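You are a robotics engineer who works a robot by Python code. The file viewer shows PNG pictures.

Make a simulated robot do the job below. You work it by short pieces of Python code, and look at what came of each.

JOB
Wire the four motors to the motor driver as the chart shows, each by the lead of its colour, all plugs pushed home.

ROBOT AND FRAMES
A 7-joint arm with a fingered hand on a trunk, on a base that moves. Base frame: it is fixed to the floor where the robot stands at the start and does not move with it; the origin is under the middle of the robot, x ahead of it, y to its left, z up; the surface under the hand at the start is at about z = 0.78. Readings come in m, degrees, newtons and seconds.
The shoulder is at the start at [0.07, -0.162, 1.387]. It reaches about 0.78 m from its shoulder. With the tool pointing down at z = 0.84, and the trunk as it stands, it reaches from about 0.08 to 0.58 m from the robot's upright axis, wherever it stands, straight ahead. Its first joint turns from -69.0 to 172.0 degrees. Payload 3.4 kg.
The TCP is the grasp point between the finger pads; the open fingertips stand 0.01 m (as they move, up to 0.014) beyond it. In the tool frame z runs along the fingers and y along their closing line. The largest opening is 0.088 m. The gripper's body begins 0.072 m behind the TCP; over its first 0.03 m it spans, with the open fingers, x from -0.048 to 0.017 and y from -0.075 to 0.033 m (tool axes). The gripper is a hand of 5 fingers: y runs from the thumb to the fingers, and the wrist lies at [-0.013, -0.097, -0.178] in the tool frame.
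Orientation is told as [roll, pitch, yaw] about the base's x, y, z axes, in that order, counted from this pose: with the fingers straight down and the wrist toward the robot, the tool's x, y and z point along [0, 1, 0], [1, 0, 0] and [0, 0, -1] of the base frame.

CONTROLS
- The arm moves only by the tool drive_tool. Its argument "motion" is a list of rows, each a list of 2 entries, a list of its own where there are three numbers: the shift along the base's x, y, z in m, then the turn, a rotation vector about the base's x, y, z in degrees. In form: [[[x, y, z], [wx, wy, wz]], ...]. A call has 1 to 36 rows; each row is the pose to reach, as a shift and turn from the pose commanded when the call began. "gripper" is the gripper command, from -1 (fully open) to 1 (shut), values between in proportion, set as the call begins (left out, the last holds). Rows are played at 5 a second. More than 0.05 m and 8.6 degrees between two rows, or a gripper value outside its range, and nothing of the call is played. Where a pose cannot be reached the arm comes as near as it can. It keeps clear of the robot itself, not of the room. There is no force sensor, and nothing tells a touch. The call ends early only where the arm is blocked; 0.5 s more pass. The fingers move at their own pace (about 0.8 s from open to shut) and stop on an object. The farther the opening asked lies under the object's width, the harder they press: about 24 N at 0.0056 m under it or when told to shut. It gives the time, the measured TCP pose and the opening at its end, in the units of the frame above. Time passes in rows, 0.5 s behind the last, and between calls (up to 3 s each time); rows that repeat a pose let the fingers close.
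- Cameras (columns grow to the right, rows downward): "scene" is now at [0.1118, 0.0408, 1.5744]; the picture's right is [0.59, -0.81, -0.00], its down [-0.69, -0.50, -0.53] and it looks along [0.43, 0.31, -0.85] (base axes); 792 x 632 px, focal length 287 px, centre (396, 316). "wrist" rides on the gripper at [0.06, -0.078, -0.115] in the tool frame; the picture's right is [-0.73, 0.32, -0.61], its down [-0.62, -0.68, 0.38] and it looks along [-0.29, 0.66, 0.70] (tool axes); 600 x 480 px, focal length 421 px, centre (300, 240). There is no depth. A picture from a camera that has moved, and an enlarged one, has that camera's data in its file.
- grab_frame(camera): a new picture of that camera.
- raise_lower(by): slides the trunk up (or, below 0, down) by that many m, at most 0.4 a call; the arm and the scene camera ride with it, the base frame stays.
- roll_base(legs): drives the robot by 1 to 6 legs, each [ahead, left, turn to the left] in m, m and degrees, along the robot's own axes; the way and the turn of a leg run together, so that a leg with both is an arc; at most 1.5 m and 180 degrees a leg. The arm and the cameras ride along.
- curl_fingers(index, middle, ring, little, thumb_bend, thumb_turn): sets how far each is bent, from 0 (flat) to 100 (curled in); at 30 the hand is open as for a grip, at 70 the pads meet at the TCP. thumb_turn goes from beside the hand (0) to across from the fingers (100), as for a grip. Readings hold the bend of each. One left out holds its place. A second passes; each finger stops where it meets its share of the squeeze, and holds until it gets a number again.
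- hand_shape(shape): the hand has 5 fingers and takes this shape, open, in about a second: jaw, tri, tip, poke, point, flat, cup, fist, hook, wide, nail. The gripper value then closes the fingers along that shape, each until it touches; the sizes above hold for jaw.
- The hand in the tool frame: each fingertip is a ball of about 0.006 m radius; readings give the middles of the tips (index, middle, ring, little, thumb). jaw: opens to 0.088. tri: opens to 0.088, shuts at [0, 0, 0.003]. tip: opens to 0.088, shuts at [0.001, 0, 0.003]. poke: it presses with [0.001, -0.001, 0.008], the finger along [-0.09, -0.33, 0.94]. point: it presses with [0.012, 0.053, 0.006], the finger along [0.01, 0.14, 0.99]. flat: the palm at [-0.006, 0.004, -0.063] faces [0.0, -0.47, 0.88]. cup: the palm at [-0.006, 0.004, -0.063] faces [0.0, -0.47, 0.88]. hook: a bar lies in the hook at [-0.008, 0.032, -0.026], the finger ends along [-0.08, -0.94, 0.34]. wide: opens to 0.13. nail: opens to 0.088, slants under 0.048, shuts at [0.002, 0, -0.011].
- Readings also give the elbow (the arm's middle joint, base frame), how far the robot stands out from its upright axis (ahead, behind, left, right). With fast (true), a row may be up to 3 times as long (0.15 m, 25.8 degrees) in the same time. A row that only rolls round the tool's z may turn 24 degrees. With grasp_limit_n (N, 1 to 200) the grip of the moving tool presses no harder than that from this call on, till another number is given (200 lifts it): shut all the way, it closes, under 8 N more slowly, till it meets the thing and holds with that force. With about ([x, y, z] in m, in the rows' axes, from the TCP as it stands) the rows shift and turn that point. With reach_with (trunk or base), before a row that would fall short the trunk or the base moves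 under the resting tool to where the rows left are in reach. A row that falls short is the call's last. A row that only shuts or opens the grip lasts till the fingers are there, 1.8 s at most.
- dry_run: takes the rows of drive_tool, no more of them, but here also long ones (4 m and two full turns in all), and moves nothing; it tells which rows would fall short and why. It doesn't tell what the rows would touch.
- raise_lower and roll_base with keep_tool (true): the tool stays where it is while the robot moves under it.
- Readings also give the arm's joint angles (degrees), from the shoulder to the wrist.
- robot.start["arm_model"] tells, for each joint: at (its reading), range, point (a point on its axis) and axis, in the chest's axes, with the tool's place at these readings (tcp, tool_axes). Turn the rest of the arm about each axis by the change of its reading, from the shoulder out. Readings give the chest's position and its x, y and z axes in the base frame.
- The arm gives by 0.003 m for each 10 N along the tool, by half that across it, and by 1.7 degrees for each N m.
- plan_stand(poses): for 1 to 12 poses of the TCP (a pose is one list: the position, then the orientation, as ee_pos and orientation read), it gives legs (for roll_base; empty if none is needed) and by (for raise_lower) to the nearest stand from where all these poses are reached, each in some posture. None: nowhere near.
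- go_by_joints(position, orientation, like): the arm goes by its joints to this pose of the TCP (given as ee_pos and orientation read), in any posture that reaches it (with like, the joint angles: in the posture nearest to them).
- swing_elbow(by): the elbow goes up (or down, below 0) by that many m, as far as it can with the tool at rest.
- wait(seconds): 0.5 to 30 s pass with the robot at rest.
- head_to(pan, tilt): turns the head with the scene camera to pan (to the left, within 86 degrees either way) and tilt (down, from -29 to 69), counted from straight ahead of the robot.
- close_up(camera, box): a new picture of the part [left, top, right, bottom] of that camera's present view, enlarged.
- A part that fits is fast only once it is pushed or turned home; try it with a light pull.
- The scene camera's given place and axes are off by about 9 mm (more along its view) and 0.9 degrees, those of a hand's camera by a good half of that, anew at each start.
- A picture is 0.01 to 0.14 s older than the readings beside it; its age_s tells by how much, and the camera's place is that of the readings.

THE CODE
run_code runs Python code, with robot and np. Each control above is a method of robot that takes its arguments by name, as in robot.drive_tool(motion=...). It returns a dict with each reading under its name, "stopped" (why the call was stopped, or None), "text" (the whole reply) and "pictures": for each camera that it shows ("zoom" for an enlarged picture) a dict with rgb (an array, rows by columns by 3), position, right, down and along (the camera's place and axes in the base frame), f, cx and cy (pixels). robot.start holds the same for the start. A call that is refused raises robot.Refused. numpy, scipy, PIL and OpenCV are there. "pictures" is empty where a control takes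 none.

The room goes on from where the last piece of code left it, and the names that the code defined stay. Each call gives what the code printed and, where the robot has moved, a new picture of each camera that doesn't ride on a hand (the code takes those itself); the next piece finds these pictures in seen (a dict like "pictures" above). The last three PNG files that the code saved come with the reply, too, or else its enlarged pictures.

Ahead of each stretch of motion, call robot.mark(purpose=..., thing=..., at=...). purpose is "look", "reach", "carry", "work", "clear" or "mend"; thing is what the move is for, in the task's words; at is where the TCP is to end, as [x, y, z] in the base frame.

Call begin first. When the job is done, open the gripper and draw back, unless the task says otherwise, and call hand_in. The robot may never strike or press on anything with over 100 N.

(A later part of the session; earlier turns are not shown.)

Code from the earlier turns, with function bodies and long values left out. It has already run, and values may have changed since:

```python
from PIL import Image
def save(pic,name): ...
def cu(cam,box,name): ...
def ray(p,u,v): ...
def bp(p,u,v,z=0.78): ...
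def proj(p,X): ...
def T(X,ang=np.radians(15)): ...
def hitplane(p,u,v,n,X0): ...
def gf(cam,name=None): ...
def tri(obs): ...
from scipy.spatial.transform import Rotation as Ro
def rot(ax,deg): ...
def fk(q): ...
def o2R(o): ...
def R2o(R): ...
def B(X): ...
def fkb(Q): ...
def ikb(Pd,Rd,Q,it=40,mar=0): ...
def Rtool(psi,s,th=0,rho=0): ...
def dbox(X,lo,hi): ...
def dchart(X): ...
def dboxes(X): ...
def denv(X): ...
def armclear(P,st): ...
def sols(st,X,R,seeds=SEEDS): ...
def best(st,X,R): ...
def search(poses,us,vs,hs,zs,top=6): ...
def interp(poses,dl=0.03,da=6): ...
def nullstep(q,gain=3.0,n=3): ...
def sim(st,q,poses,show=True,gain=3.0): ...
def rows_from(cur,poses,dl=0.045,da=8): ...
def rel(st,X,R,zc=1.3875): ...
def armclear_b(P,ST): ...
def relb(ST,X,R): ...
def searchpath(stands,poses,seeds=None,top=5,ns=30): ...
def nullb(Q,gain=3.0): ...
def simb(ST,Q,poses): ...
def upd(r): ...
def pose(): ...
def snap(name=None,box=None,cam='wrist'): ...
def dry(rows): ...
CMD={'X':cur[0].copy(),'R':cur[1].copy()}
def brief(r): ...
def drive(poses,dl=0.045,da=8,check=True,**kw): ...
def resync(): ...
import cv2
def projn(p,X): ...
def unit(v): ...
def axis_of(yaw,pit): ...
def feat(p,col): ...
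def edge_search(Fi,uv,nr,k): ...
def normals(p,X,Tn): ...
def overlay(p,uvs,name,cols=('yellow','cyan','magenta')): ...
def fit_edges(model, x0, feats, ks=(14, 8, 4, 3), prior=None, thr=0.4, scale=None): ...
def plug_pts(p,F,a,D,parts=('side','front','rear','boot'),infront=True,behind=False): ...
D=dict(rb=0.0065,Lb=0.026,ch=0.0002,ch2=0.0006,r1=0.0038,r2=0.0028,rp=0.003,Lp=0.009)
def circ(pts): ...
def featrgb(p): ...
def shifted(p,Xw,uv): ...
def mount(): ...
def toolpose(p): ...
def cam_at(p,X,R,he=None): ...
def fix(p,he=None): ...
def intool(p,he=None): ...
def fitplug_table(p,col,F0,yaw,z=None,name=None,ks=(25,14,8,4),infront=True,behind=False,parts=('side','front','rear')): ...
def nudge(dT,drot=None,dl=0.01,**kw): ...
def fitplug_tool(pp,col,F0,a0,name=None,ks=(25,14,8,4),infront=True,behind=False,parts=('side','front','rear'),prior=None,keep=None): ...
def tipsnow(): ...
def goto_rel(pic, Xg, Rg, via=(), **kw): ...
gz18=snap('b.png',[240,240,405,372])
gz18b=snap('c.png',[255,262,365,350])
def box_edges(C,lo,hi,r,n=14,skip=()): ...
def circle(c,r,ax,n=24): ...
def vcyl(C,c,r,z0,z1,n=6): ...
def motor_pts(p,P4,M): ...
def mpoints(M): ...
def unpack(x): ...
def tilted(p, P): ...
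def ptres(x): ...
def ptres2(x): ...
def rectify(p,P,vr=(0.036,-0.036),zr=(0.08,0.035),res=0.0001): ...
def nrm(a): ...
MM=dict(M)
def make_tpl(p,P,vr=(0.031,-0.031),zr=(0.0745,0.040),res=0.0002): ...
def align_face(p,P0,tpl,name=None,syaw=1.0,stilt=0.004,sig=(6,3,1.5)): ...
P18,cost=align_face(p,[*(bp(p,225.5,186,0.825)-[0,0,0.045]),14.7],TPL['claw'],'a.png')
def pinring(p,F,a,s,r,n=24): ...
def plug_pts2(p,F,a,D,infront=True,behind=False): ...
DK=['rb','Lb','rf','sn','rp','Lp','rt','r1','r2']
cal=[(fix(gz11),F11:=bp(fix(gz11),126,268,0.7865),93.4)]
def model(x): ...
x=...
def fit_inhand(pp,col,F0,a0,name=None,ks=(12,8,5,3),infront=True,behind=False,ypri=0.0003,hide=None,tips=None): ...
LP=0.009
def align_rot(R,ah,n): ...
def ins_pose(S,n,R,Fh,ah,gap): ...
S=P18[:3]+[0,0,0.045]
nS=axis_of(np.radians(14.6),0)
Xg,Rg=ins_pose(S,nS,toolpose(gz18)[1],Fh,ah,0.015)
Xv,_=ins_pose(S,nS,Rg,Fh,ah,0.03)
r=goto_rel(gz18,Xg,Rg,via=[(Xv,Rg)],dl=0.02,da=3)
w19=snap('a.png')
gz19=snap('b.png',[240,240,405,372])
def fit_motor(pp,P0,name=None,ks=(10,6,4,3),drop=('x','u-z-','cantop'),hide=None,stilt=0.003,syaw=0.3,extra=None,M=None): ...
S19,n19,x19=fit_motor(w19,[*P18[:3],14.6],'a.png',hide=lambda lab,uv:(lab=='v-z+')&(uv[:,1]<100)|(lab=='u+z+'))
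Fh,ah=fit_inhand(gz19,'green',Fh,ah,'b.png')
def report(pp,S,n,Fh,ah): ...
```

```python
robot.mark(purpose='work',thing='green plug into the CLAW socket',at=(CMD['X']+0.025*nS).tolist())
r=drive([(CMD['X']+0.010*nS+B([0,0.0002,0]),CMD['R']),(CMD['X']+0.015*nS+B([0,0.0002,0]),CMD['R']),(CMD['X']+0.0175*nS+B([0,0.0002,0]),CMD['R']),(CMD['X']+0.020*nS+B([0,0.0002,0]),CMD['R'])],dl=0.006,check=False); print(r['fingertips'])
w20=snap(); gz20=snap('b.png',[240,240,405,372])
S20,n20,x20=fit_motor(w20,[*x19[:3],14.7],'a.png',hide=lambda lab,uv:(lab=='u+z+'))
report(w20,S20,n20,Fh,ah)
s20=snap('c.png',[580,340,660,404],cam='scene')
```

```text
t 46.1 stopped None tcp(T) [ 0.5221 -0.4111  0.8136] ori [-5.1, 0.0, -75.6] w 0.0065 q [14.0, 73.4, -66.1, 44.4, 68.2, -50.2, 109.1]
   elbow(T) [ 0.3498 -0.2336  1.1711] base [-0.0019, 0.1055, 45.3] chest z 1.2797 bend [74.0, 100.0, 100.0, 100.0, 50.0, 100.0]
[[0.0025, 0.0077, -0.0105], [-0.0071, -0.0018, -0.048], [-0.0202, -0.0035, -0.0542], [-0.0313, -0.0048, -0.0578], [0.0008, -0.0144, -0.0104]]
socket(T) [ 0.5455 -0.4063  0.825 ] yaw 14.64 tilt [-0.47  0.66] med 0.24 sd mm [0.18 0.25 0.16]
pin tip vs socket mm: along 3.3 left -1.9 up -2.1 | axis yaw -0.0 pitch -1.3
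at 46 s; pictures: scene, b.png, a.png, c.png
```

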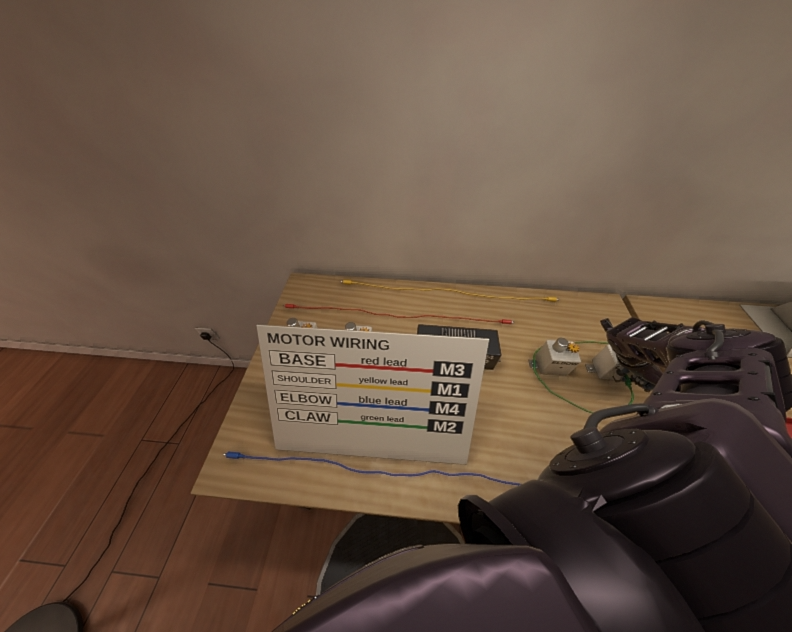

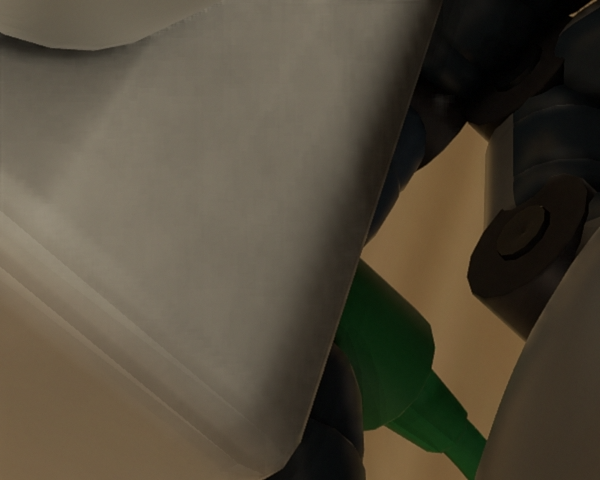

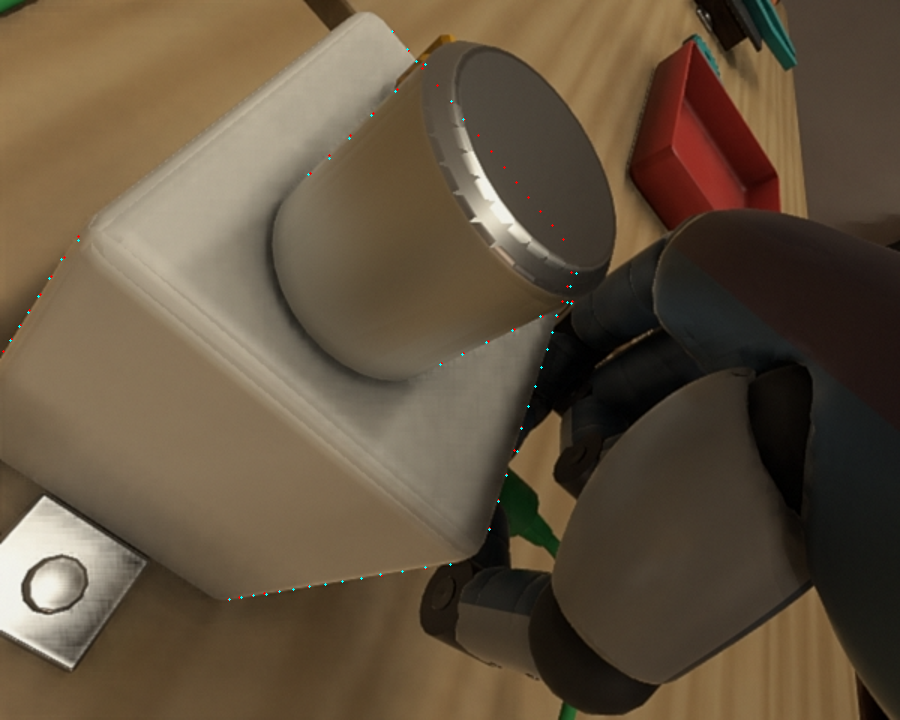

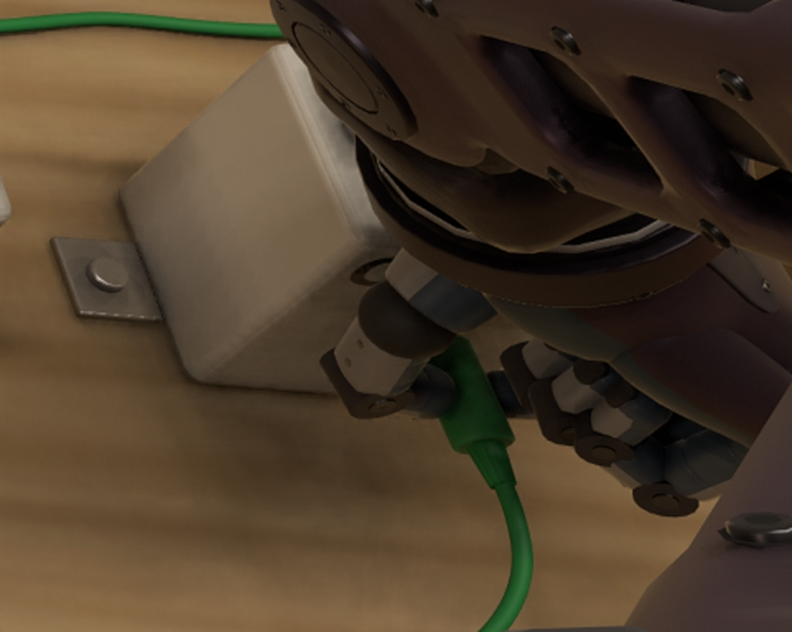

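```python
def hide_box(pp,S,n):
    p=fix(pp); l_=np.cross([0,0,1],n); e=projn(p,[S+[0,0,0.0315]+0.0005*n+0.03*l_,S+[0,0,0.0315]+0.0005*n-0.03*l_]); d=unit(e[1]-e[0]); nr=np.array([-d[1],d[0]])
    if (projn(p,S-0.05*n)[0]-e[0])@nr<0: nr=-nr
    return lambda lab,uv:(uv-e[0])@nr<12
F20,a20=fit_inhand(gz20,'green',Fh-0.0006*ah,ah,'a.png',hide=hide_box(gz20,S20,n20))
report(w20,S20,n20,F20,a20); print(T(CMD['X']))
```

```text
F [ 0.0155 -0.0049 -0.0129] a [ 0.9774 -0.0989 -0.1868] yaw/pitch [-5.8 10.8] axis at pinch - mid [ 0.0154 -0.1822  0.1768] med 0.33
pin tip vs socket mm: along 1.9 left 0.8 up 1.0 | axis yaw 5.4 pitch 4.9
[ 0.524  -0.4104  0.8153]
at 46 s; pictures: a.png
```

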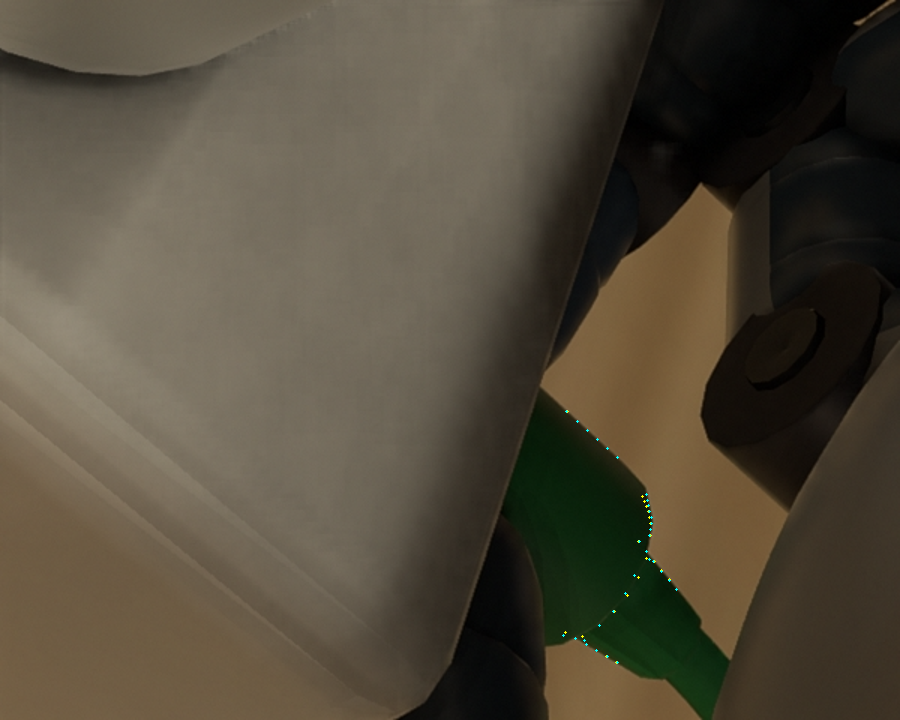

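```python
lS=np.cross([0,0,1],nS); X0_=CMD['X']+0.0016*lS+[0,0,0.002]
r=drive([(X0_,CMD['R']),(X0_+0.003*nS,CMD['R']),(X0_+0.0055*nS,CMD['R']),(X0_+0.008*nS,CMD['R'])],dl=0.006,check=False,grasp_limit_n=8); print(r['fingertips'])
w21=snap(); gz21=snap('b.png',[240,240,405,372])
S21,n21,x21=fit_motor(w21,[*x20[:3],14.7],'a.png',hide=lambda lab,uv:(lab=='v-z+')&(uv[:,1]>50))
report(w21,S21,n21,Fh,ah)
s21=snap('c.png',[580,340,660,404],cam='scene')
```

```text
t 47.2 stopped None tcp(T) [ 0.5275 -0.4106  0.8176] ori [-5.1, 0.0, -75.6] w 0.0056 q [15.6, 72.4, -65.6, 42.4, 68.0, -51.2, 107.3]
   elbow(T) [ 0.3524 -0.2348  1.1687] base [-0.0019, 0.1054, 45.3] chest z 1.2807 bend [74.0, 100.0, 100.0, 100.0, 50.0, 100.0]
[[0.0025, 0.0077, -0.0105], [-0.0072, -0.0027, -0.0482], [-0.0208, -0.0033, -0.0552], [-0.0315, -0.0052, -0.0594], [0.0015, -0.0109, -0.0118]]
socket(T) [ 0.5456 -0.4071  0.8267] yaw 14.48 tilt [0.02 0.47] med 0.33 sd mm [0.14 0.16 0.17]
pin tip vs socket mm: along 9.4 left -0.8 up 0.6 | axis yaw 0.2 pitch -1.1
at 47 s; pictures: scene, b.png, a.png, c.png
```

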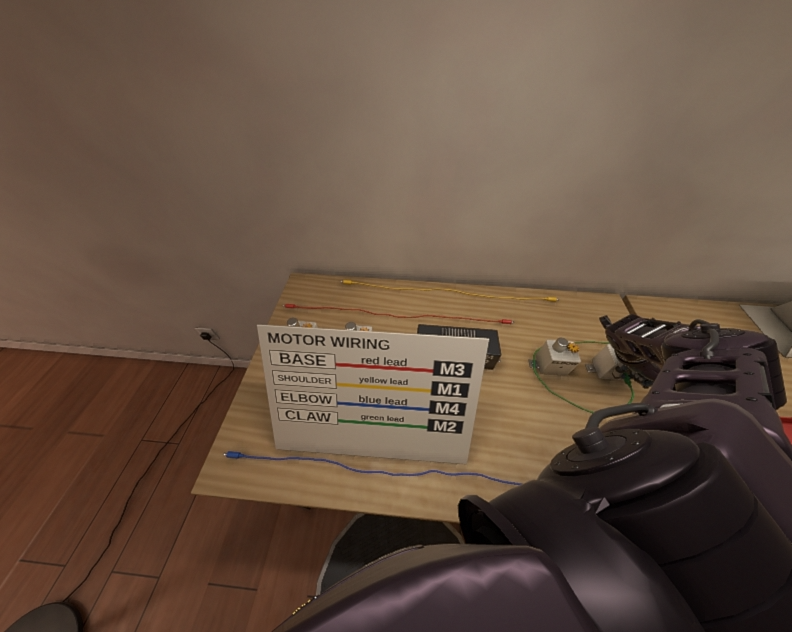

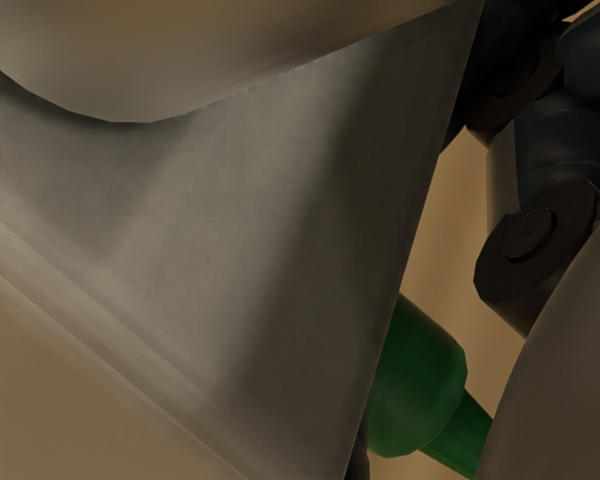

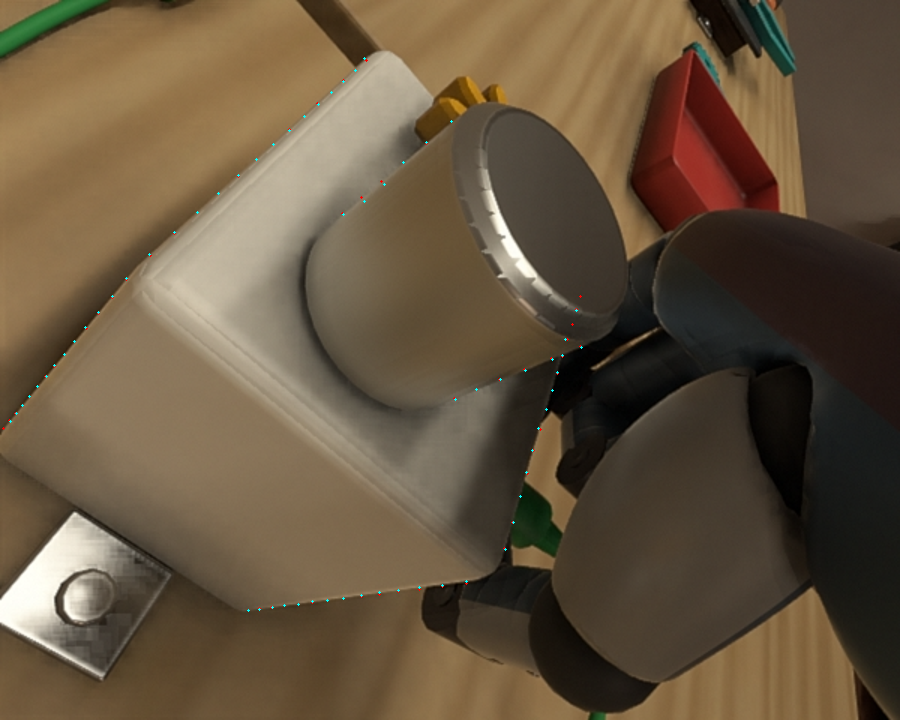

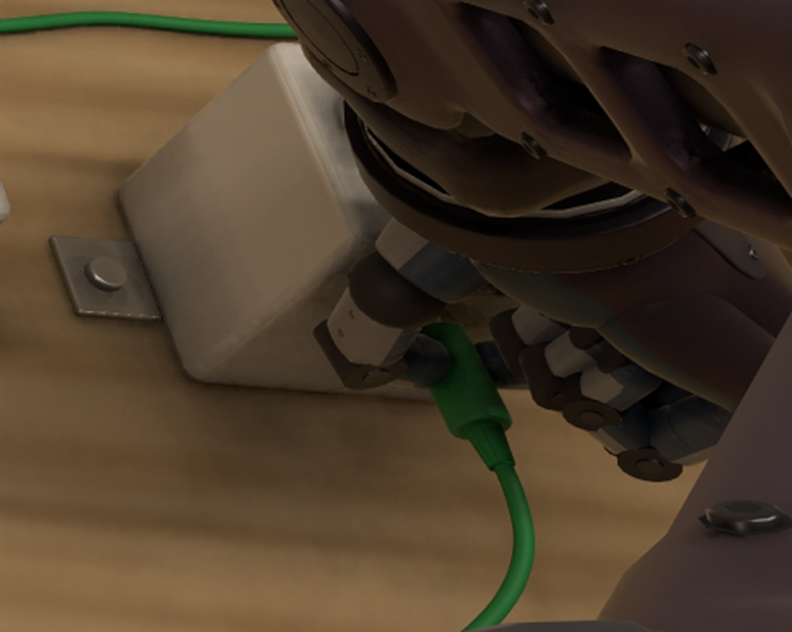

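```python
gz21b=snap('b.png',[310,300,410,380])
for a0 in ([1,0,-0.08],[1,-0.1,-0.18]):
    F21,a21=fit_inhand(gz21b,'green',np.array([0.002,-0.002,-0.010])+0.0105*unit(a0),a0,'a.png',hide=hide_box(gz21b,S21,n21),ks=(25,14,8,5,3))
    report(w21,S21,n21,F21,a21)
Xt,Rt=toolpose(w21); p=fix(gz21b)
Fs=S21; overlay(p,[projn(p,plug_pts2(p,S21-g_*n21,n21,D)[0]) for g_ in (0,0.004)],'c.png')
```

```text
F [ 0.0106 -0.0019 -0.0085] a [ 0.9994 -0.0072 -0.0336] yaw/pitch [-0.4  1.9] axis at pinch - mid [ 0.0977 -0.2305  2.952 ] med 0.25
pin tip vs socket mm: along 2.8 left -2.0 up -1.7 | axis yaw 0.3 pitch -3.7
F [ 0.0106 -0.0019 -0.0085] a [ 0.9994 -0.0071 -0.0348] yaw/pitch [-0.4  2. ] axis at pinch - mid [ 0.1005 -0.2292  2.9291] med 0.26
pin tip vs socket mm: along 2.8 left -2.0 up -1.6 | axis yaw 0.3 pitch -3.6
at 47 s; pictures: b.png, a.png, c.png
```

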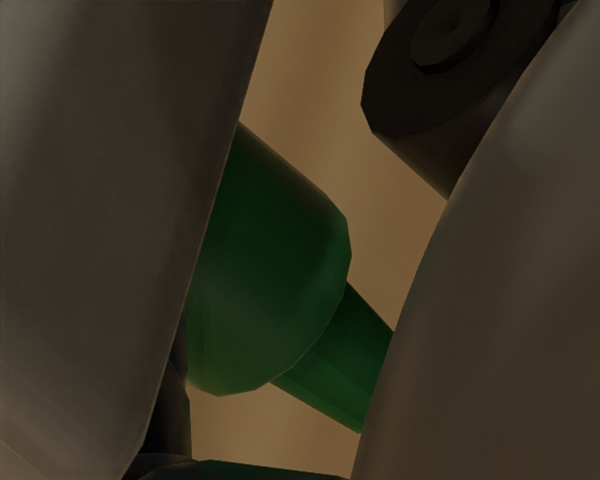

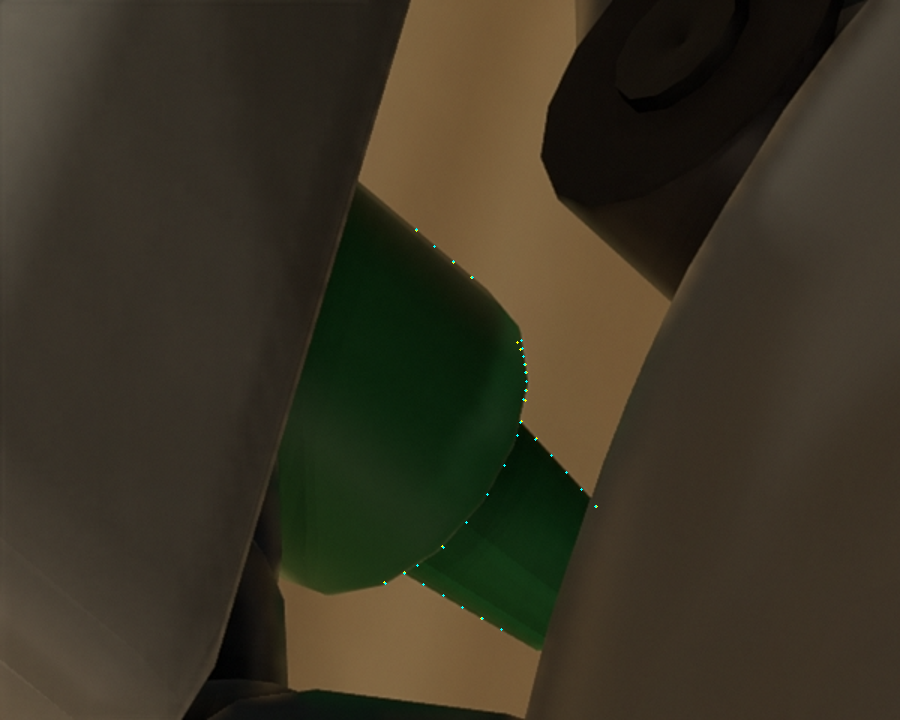

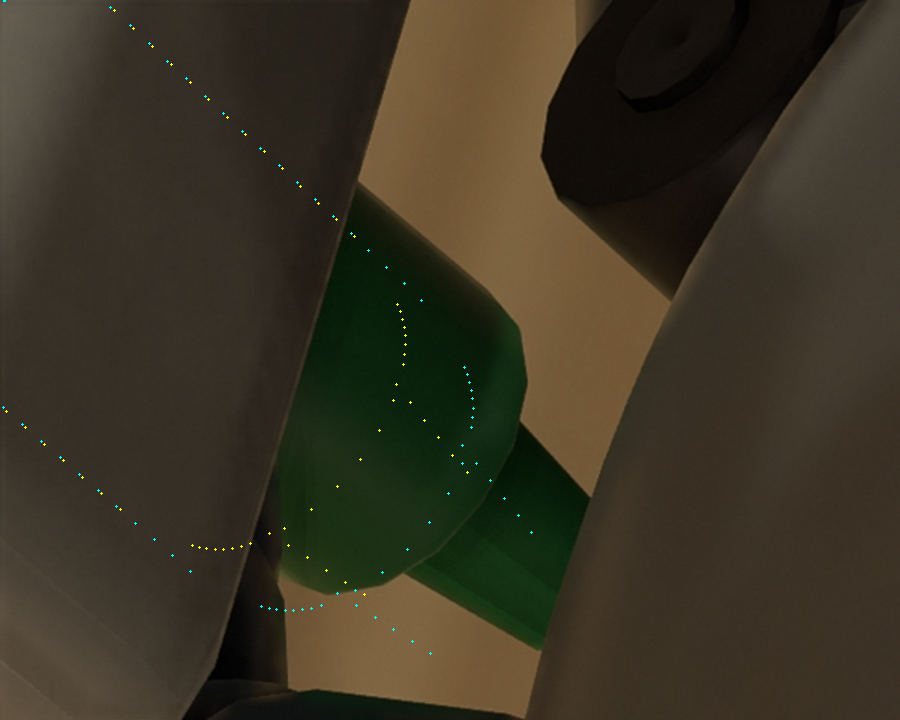

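```python
robot.mark(purpose='mend',thing='green plug at the CLAW socket',at=(CMD['X']-0.021*nS).tolist())
r=drive([(CMD['X']-0.005*nS,CMD['R']),(CMD['X']-0.021*nS,CMD['R'])],dl=0.006,check=False,grasp_limit_n=5); print(r['fingertips'])
w22=snap(); gz22=snap('b.png',[240,240,405,372])
S22,n22,x22=fit_motor(w22,[*x20[:3],14.7],'a.png',hide=lambda lab,uv:(lab=='v-z+')&(uv[:,1]>50)&(uv[:,0]<300))
report(w22,S22,n22,F21,a21)
s22=snap('c.png',[580,340,660,404],cam='scene')
```

```text
t 49.0 stopped None tcp(T) [ 0.509  -0.4099  0.8171] ori [-5.1, -0.1, -75.6] w 0.0066 q [10.7, 76.9, -66.7, 51.6, 67.6, -49.3, 114.8]
   elbow(T) [ 0.344  -0.2477  1.1864] base [-0.0019, 0.1055, 45.3] chest z 1.2802 bend [74.0, 100.0, 100.0, 100.0, 50.0, 100.0]
[[0.0028, 0.007, -0.0099], [-0.0064, -0.0018, -0.0473], [-0.0212, -0.0042, -0.0542], [-0.0317, -0.0045, -0.0575], [0.0029, -0.0127, -0.0109]]
socket(T) [ 0.5455 -0.4065  0.8256] yaw 14.72 tilt [-0.53  0.59] med 0.25 sd mm [0.15 0.27 0.15]
pin tip vs socket mm: along -15.7 left -1.4 up -1.2 | axis yaw 0.1 pitch -3.8
at 49 s; pictures: scene, b.png, a.png, c.png
```

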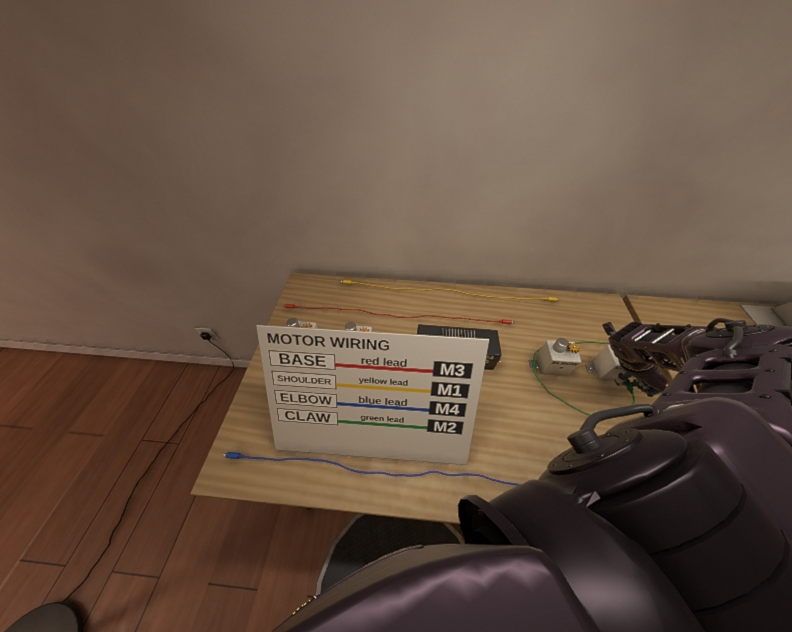

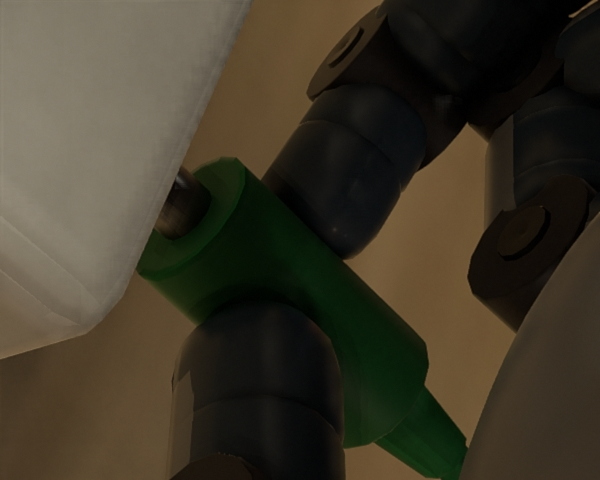

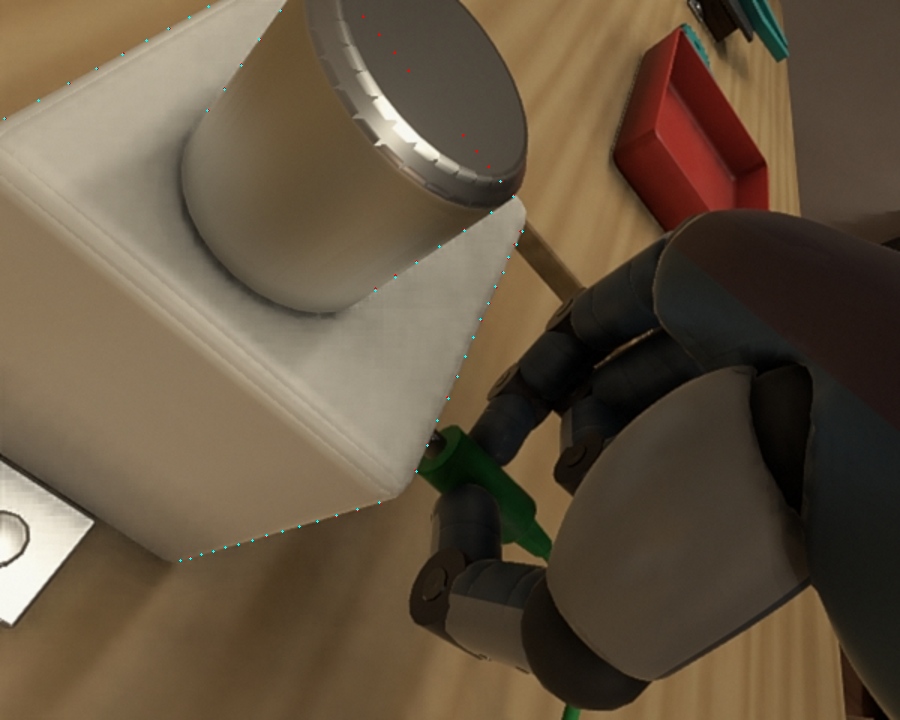

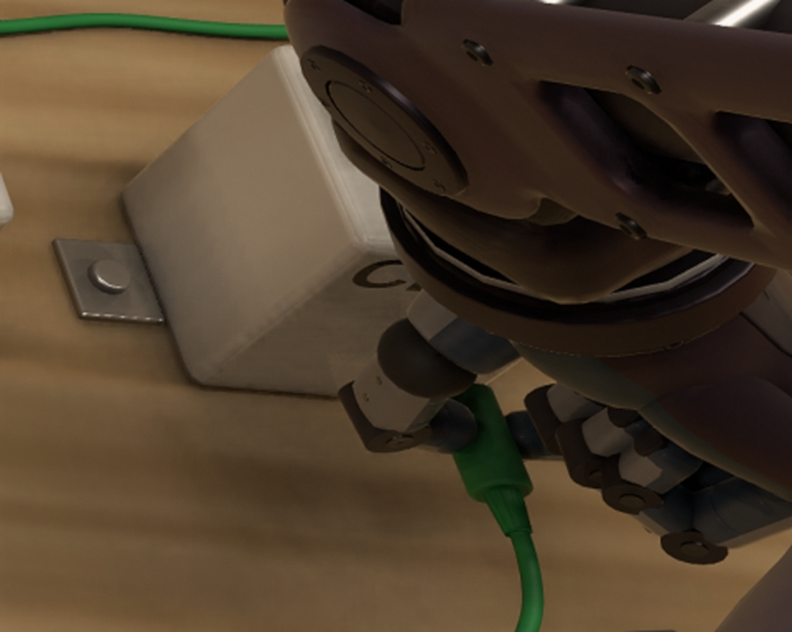

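```python
for yp in (0.0003,0):
    F22,a22=fit_inhand(gz22,'green',np.array([0.0148,-0.003,-0.0095]),[1,0,-0.08],'a.png',hide=hide_box(gz22,S22,n22),ks=(20,12,8,5,3),ypri=yp)
    report(w22,S22,n22,F22,a22)
for pp,xx in [(w19,x19),(w20,x20),(w21,x21),(w22,x22)]:
    Xt,Rt=toolpose(pp); print(T(Xt),T(pp['tcp']),R2o(Rt).round(2))
```

```text
F [ 0.0147 -0.0029 -0.0093] a [ 0.9944  0.0142 -0.1043] yaw/pitch [0.8 6. ] axis at pinch - mid [ 0.2505 -0.177   2.3643] med 0.61
pin tip vs socket mm: along -11.6 left -0.7 up -0.2 | axis yaw -1.2 pitch 0.2
F [ 0.0147 -0.0028 -0.0092] a [ 0.9945  0.0146 -0.1038] yaw/pitch [0.8 6. ] axis at pinch - mid [ 0.2546 -0.1289  2.4201] med 0.56
pin tip vs socket mm: along -11.6 left -0.7 up -0.2 | axis yaw -1.2 pitch 0.1
[ 0.5022 -0.4107  0.816 ] [ 0.5029 -0.4114  0.8158] [ -5.21  -0.02 -75.66]
[ 0.5212 -0.4113  0.8137] [ 0.5221 -0.4111  0.8136] [ -5.1   -0.01 -75.66]
[ 0.5276 -0.4108  0.818 ] [ 0.5275 -0.4106  0.8176] [ -5.16  -0.06 -75.64]
[ 0.5089 -0.4098  0.8174] [ 0.509  -0.4099  0.8171] [ -5.12  -0.04 -75.64]
at 49 s; pictures: a.png
```

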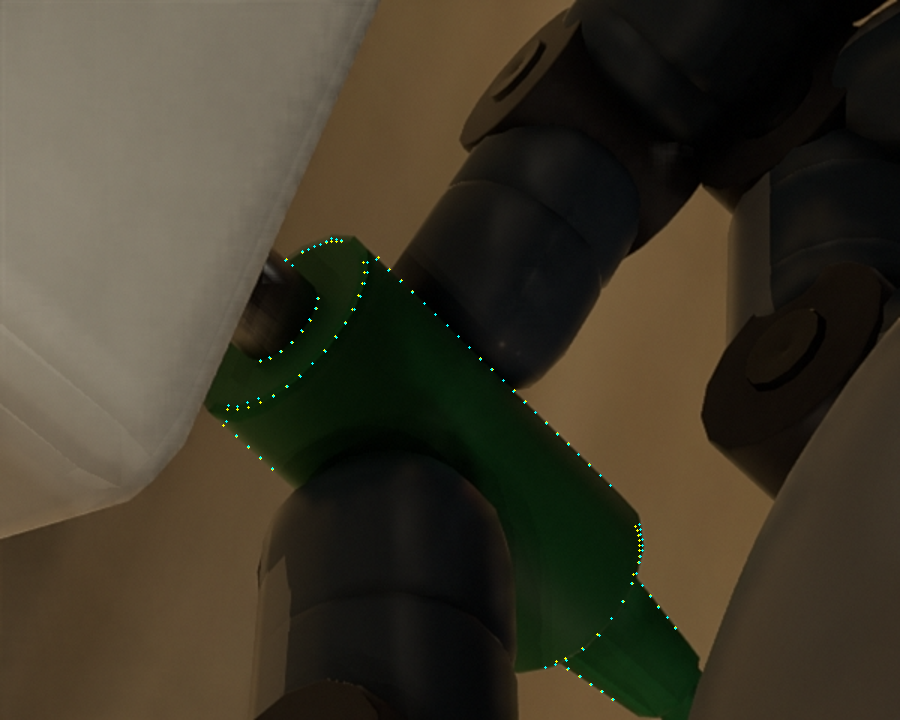

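```python
robot.mark(purpose='work',thing='green plug into the CLAW socket',at=(CMD['X']+0.022*nS).tolist())
def check_motor(x0,F,a,tag='',inhand=True):
    w=snap(); g_=snap('b.png',[270,265,410,377])
    p=fix(w); X,Tn,lab=motor_pts(p,np.array([*x0[:3],14.7,0,0]),MM); cc=projn(p,x0[:3]+rot([0,0,1],14.7)@[MM['cu'],MM['cv'],0.100])[0]; 
    dist=np.linalg.norm(x0[:3]+[0.03,0.02,0.1]-p['position'])
    S_,n_,x_=fit_motor(w,[*x0[:3],14.7],'a.png',hide=lambda lab,uv:np.isin(lab,['v-z+','u-z+','u+z+'])&(np.linalg.norm(uv-cc,axis=1)<0.0165*p['f']/dist))
    print('as before: ',end=''); report(w,S_,n_,F,a)
    if inhand:
        F,a=fit_inhand(g_,'green',F,a,'c.png',hide=hide_box(g_,S_,n_),ks=(20,12,8,5,3)); report(w,S_,n_,F,a)
    return w,g_,S_,n_,x_,F,a
r=drive([(CMD['X']+0.012*nS+0.0008*lS+[0,0,0.0008],CMD['R'])],dl=0.004,check=False); print(r['fingertips'])
w23,g23,S23,n23,x23,F23,a23=check_motor(x22,F22,a22)
```

```text
t 50.1 stopped None tcp(T) [ 0.5216 -0.4095  0.8175] ori [-5.2, -0.1, -75.6] w 0.0066 q [13.1, 74.8, -65.7, 47.5, 67.5, -50.7, 111.2]
   elbow(T) [ 0.3489 -0.2391  1.1804] base [-0.0018, 0.1055, 45.3] chest z 1.2802 bend [74.0, 100.0, 100.0, 100.0, 50.0, 100.0]
[[0.0024, 0.0079, -0.0101], [-0.0064, -0.0018, -0.0473], [-0.0212, -0.0042, -0.0542], [-0.0317, -0.0045, -0.0575], [0.0029, -0.0127, -0.0109]]
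socket(T) [ 0.5459 -0.4073  0.8256] yaw 14.56 tilt [-0.09  0.49] med 0.35 sd mm [0.18 0.21 0.15]
as before: pin tip vs socket mm: along -0.0 left 0.4 up 0.0 | axis yaw -1.0 pitch 0.3
F [ 0.0138 -0.0021 -0.0085] a [ 0.9931  0.0453 -0.1082] yaw/pitch [2.6 6.2] axis at pinch - mid [ 0.3556 -0.1823  3.1883] med 0.21
pin tip vs socket mm: along -1.0 left -0.6 up -0.6 | axis yaw -2.8 pitch 0.6
at 50 s; pictures: scene, b.png, a.png, c.png
```

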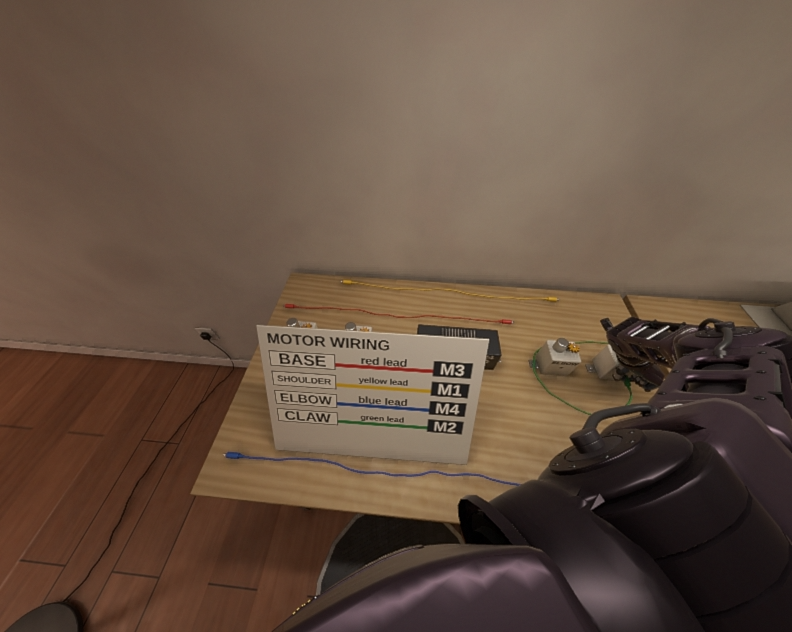

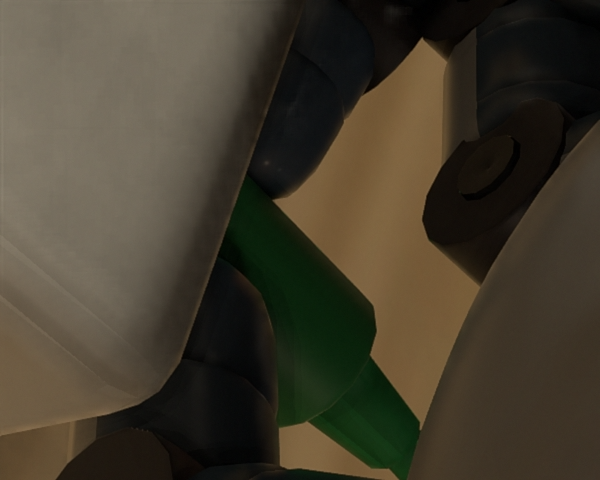

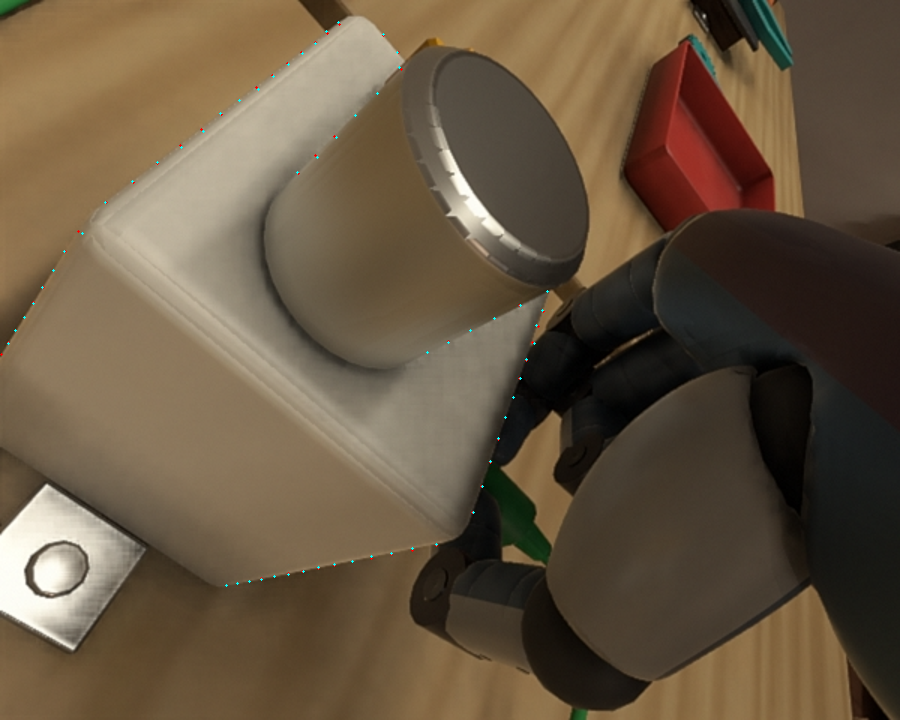

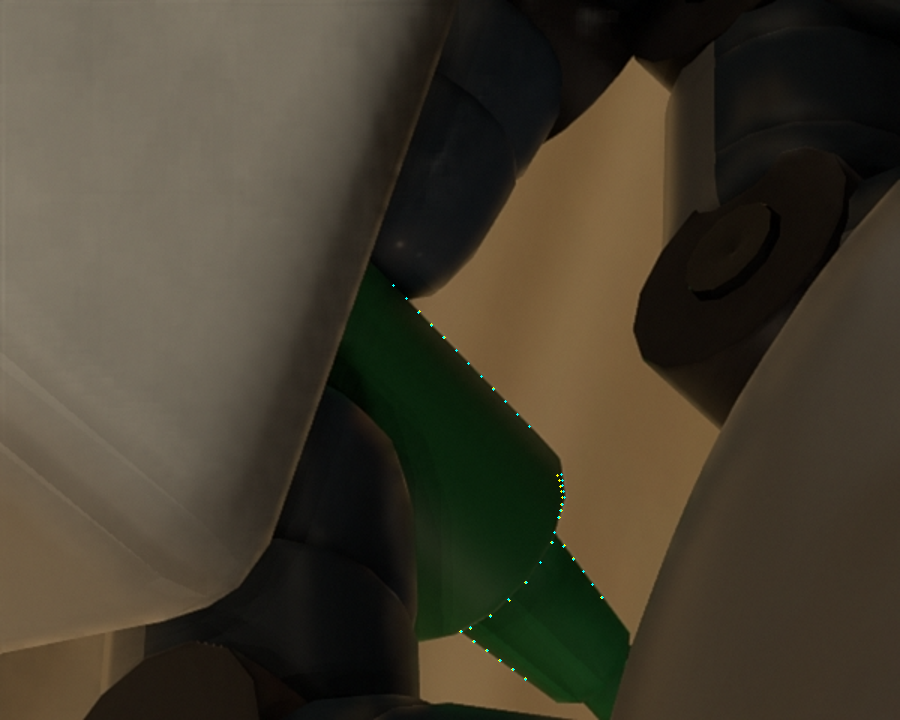

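```python
def tail_shift(g0,g1,F,a):
    p=intool(g0); c_=projn(p,F-0.027*a)[0]; f0=feat(g0,COL)[...,0].astype(np.float32); f1=feat(g1,COL)[...,0].astype(np.float32)
    f0=np.clip(f0,0,15); f1=np.clip(f1,0,15); u,v=int(c_[0]),int(c_[1]); Tm=f0[max(v-75,0):v+45,u-20:u+70]
    res=cv2.matchTemplate(f1,Tm,cv2.TM_SQDIFF); j=np.unravel_index(res.argmin(),res.shape); d=np.array([j[1]-(u-20),j[0]-max(v-75,0)])
    ax=(projn(p,F-0.028*a)[0]-c_); k=np.linalg.norm(ax); ax/=k
    print('tail shift px',d,'-> back %.1f mm, across %.1f mm'%(d@ax/k,(d[0]*ax[1]-d[1]*ax[0])/k))
COL='green'
r=drive([(CMD['X']+0.005*nS,CMD['R'])],dl=0.0026,check=False); print(r['fingertips'])
w24,g24,S24,n24,x24,_,_=check_motor(x23,F22,a22,inhand=False); tail_shift(g23,g24,F22,a22)
```

```text
t 50.8 stopped None tcp(T) [ 0.5252 -0.4098  0.8188] ori [-5.2, -0.1, -75.7] w 0.0066 q [14.2, 73.8, -65.3, 45.2, 67.6, -51.1, 109.3]
   elbow(T) [ 0.3515 -0.2382  1.176 ] base [-0.0019, 0.1055, 45.3] chest z 1.2806 bend [74.0, 100.0, 100.0, 100.0, 50.0, 100.0]
[[0.0024, 0.0079, -0.0101], [-0.0064, -0.0018, -0.0473], [-0.0212, -0.0042, -0.0542], [-0.0317, -0.0045, -0.0575], [0.002, -0.0133, -0.011]]
socket(T) [ 0.545  -0.4066  0.8259] yaw 14.48 tilt [-0.01  0.41] med 0.32 sd mm [0.15 0.15 0.13]
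as before: pin tip vs socket mm: along 4.1 left -0.7 up 0.5 | axis yaw -1.1 pitch 0.4
tail shift px [21  4] -> back 1.7 mm, across 1.1 mm
at 51 s; pictures: scene, b.png, a.png
```

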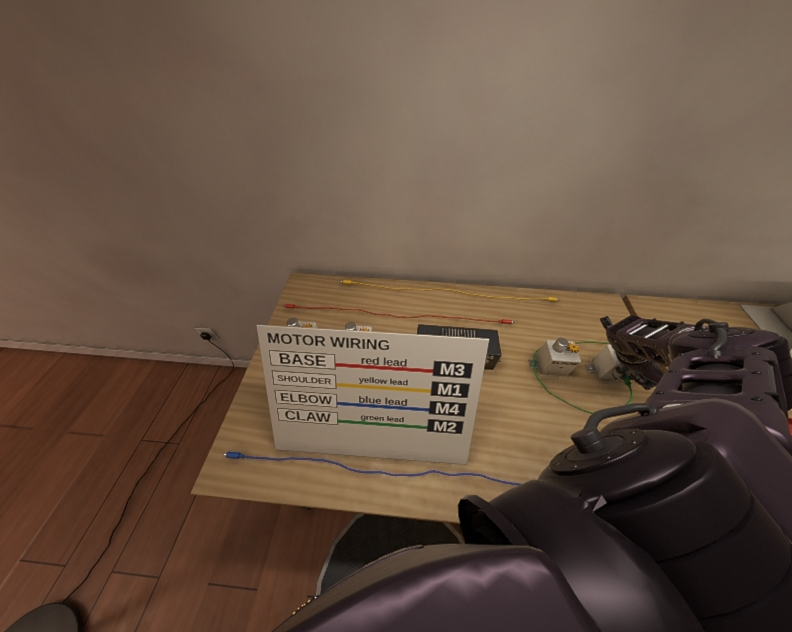

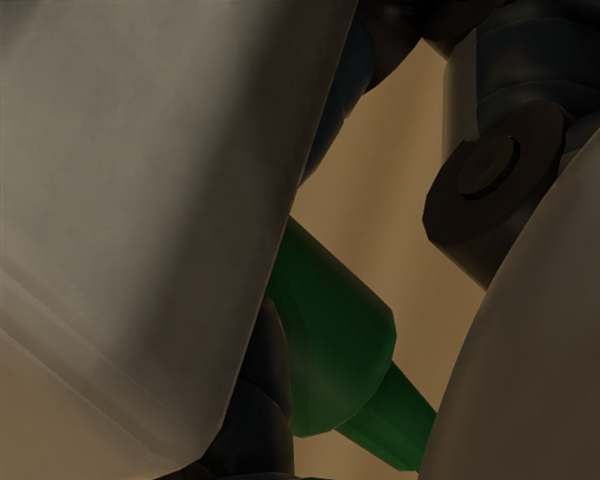

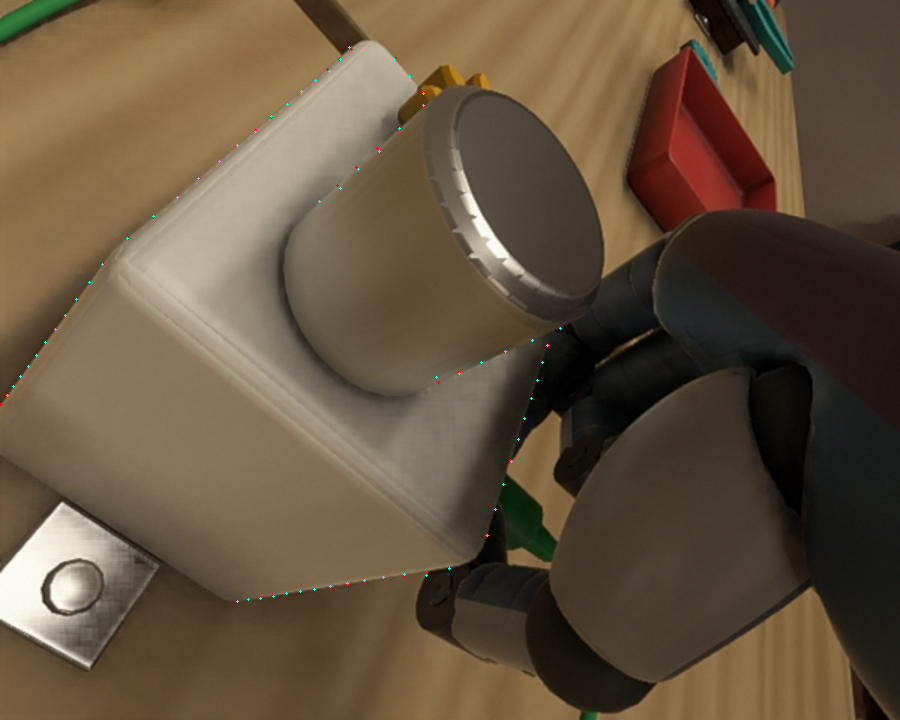

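```python
robot.mark(purpose='mend',thing='green plug at the CLAW socket',at=CMD['X'].tolist())
XC=CMD['X'].copy()
r=drive([(XC-0.003*nS,CMD['R'])],check=False); print(r['fingertips'])
w25,g25,S25,n25,x25,_,_=check_motor(x23,F22,a22,inhand=False); tail_shift(g23,g25,F22,a22)
r=drive([(XC-0.003*nS+0.0025*lS-[0,0,0.0018],CMD['R'])],check=False); print(r['fingertips'])
w26,g26,S26,n26,x26,_,_=check_motor(x23,F22,a22,inhand=False); tail_shift(g23,g26,F22,a22)
Image.fromarray(np.hstack([g23['rgb'][100:,200:],g24['rgb'][100:,200:],g25['rgb'][100:,200:],g26['rgb'][100:,200:]])).save('c.png')
```

```text
t 51.6 stopped None tcp(T) [ 0.5248 -0.4088  0.8189] ori [-5.1, -0.1, -75.7] w 0.0069 q [13.6, 74.4, -65.4, 46.6, 67.5, -50.9, 110.4]
   elbow(T) [ 0.3534 -0.2371  1.1786] base [-0.0018, 0.1055, 45.3] chest z 1.2808 bend [74.0, 100.0, 100.0, 100.0, 50.0, 100.0]
[[0.0024, 0.0079, -0.0101], [-0.0064, -0.0018, -0.0473], [-0.0212, -0.0042, -0.0542], [-0.0317, -0.0045, -0.0575], [0.002, -0.0133, -0.011]]
socket(T) [ 0.5457 -0.4066  0.8258] yaw 14.5 tilt [-0.04  0.45] med 0.32 sd mm [0.17 0.16 0.16]
as before: pin tip vs socket mm: along 3.0 left 0.7 up 0.4 | axis yaw -1.1 pitch 0.5
tail shift px [8 9] -> back 1.1 mm, across -0.1 mm
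t 52.3 stopped None tcp(T) [ 0.5244 -0.4068  0.8162] ori [-5.2, -0.2, -75.8] w 0.007 q [13.8, 74.1, -65.4, 46.5, 67.2, -51.1, 110.7]
   elbow(T) [ 0.3495 -0.2352  1.1782] base [-0.0018, 0.1055, 45.3] chest z 1.2808 bend [74.0, 100.0, 100.0, 100.0, 50.0, 100.0]
[[0.003, 0.0078, -0.0111], [-0.0064, -0.0018, -0.0473], [-0.0212, -0.0042, -0.0542], [-0.0317, -0.0045, -0.0575], [0.0029, -0.0125, -0.0111]]
socket(T) [ 0.5456 -0.4068  0.8256] yaw 14.41 tilt [-0.    0.36] med 0.26 sd mm [0.14 0.15 0.13]
as before: pin tip vs socket mm: along 2.8 left 1.7 up -1.2 | axis yaw -1.0 pitch 0.5
tail shift px [-4 22] -> back 1.1 mm, across -1.7 mm
at 52 s; pictures: scene, b.png, a.png, c.png
```

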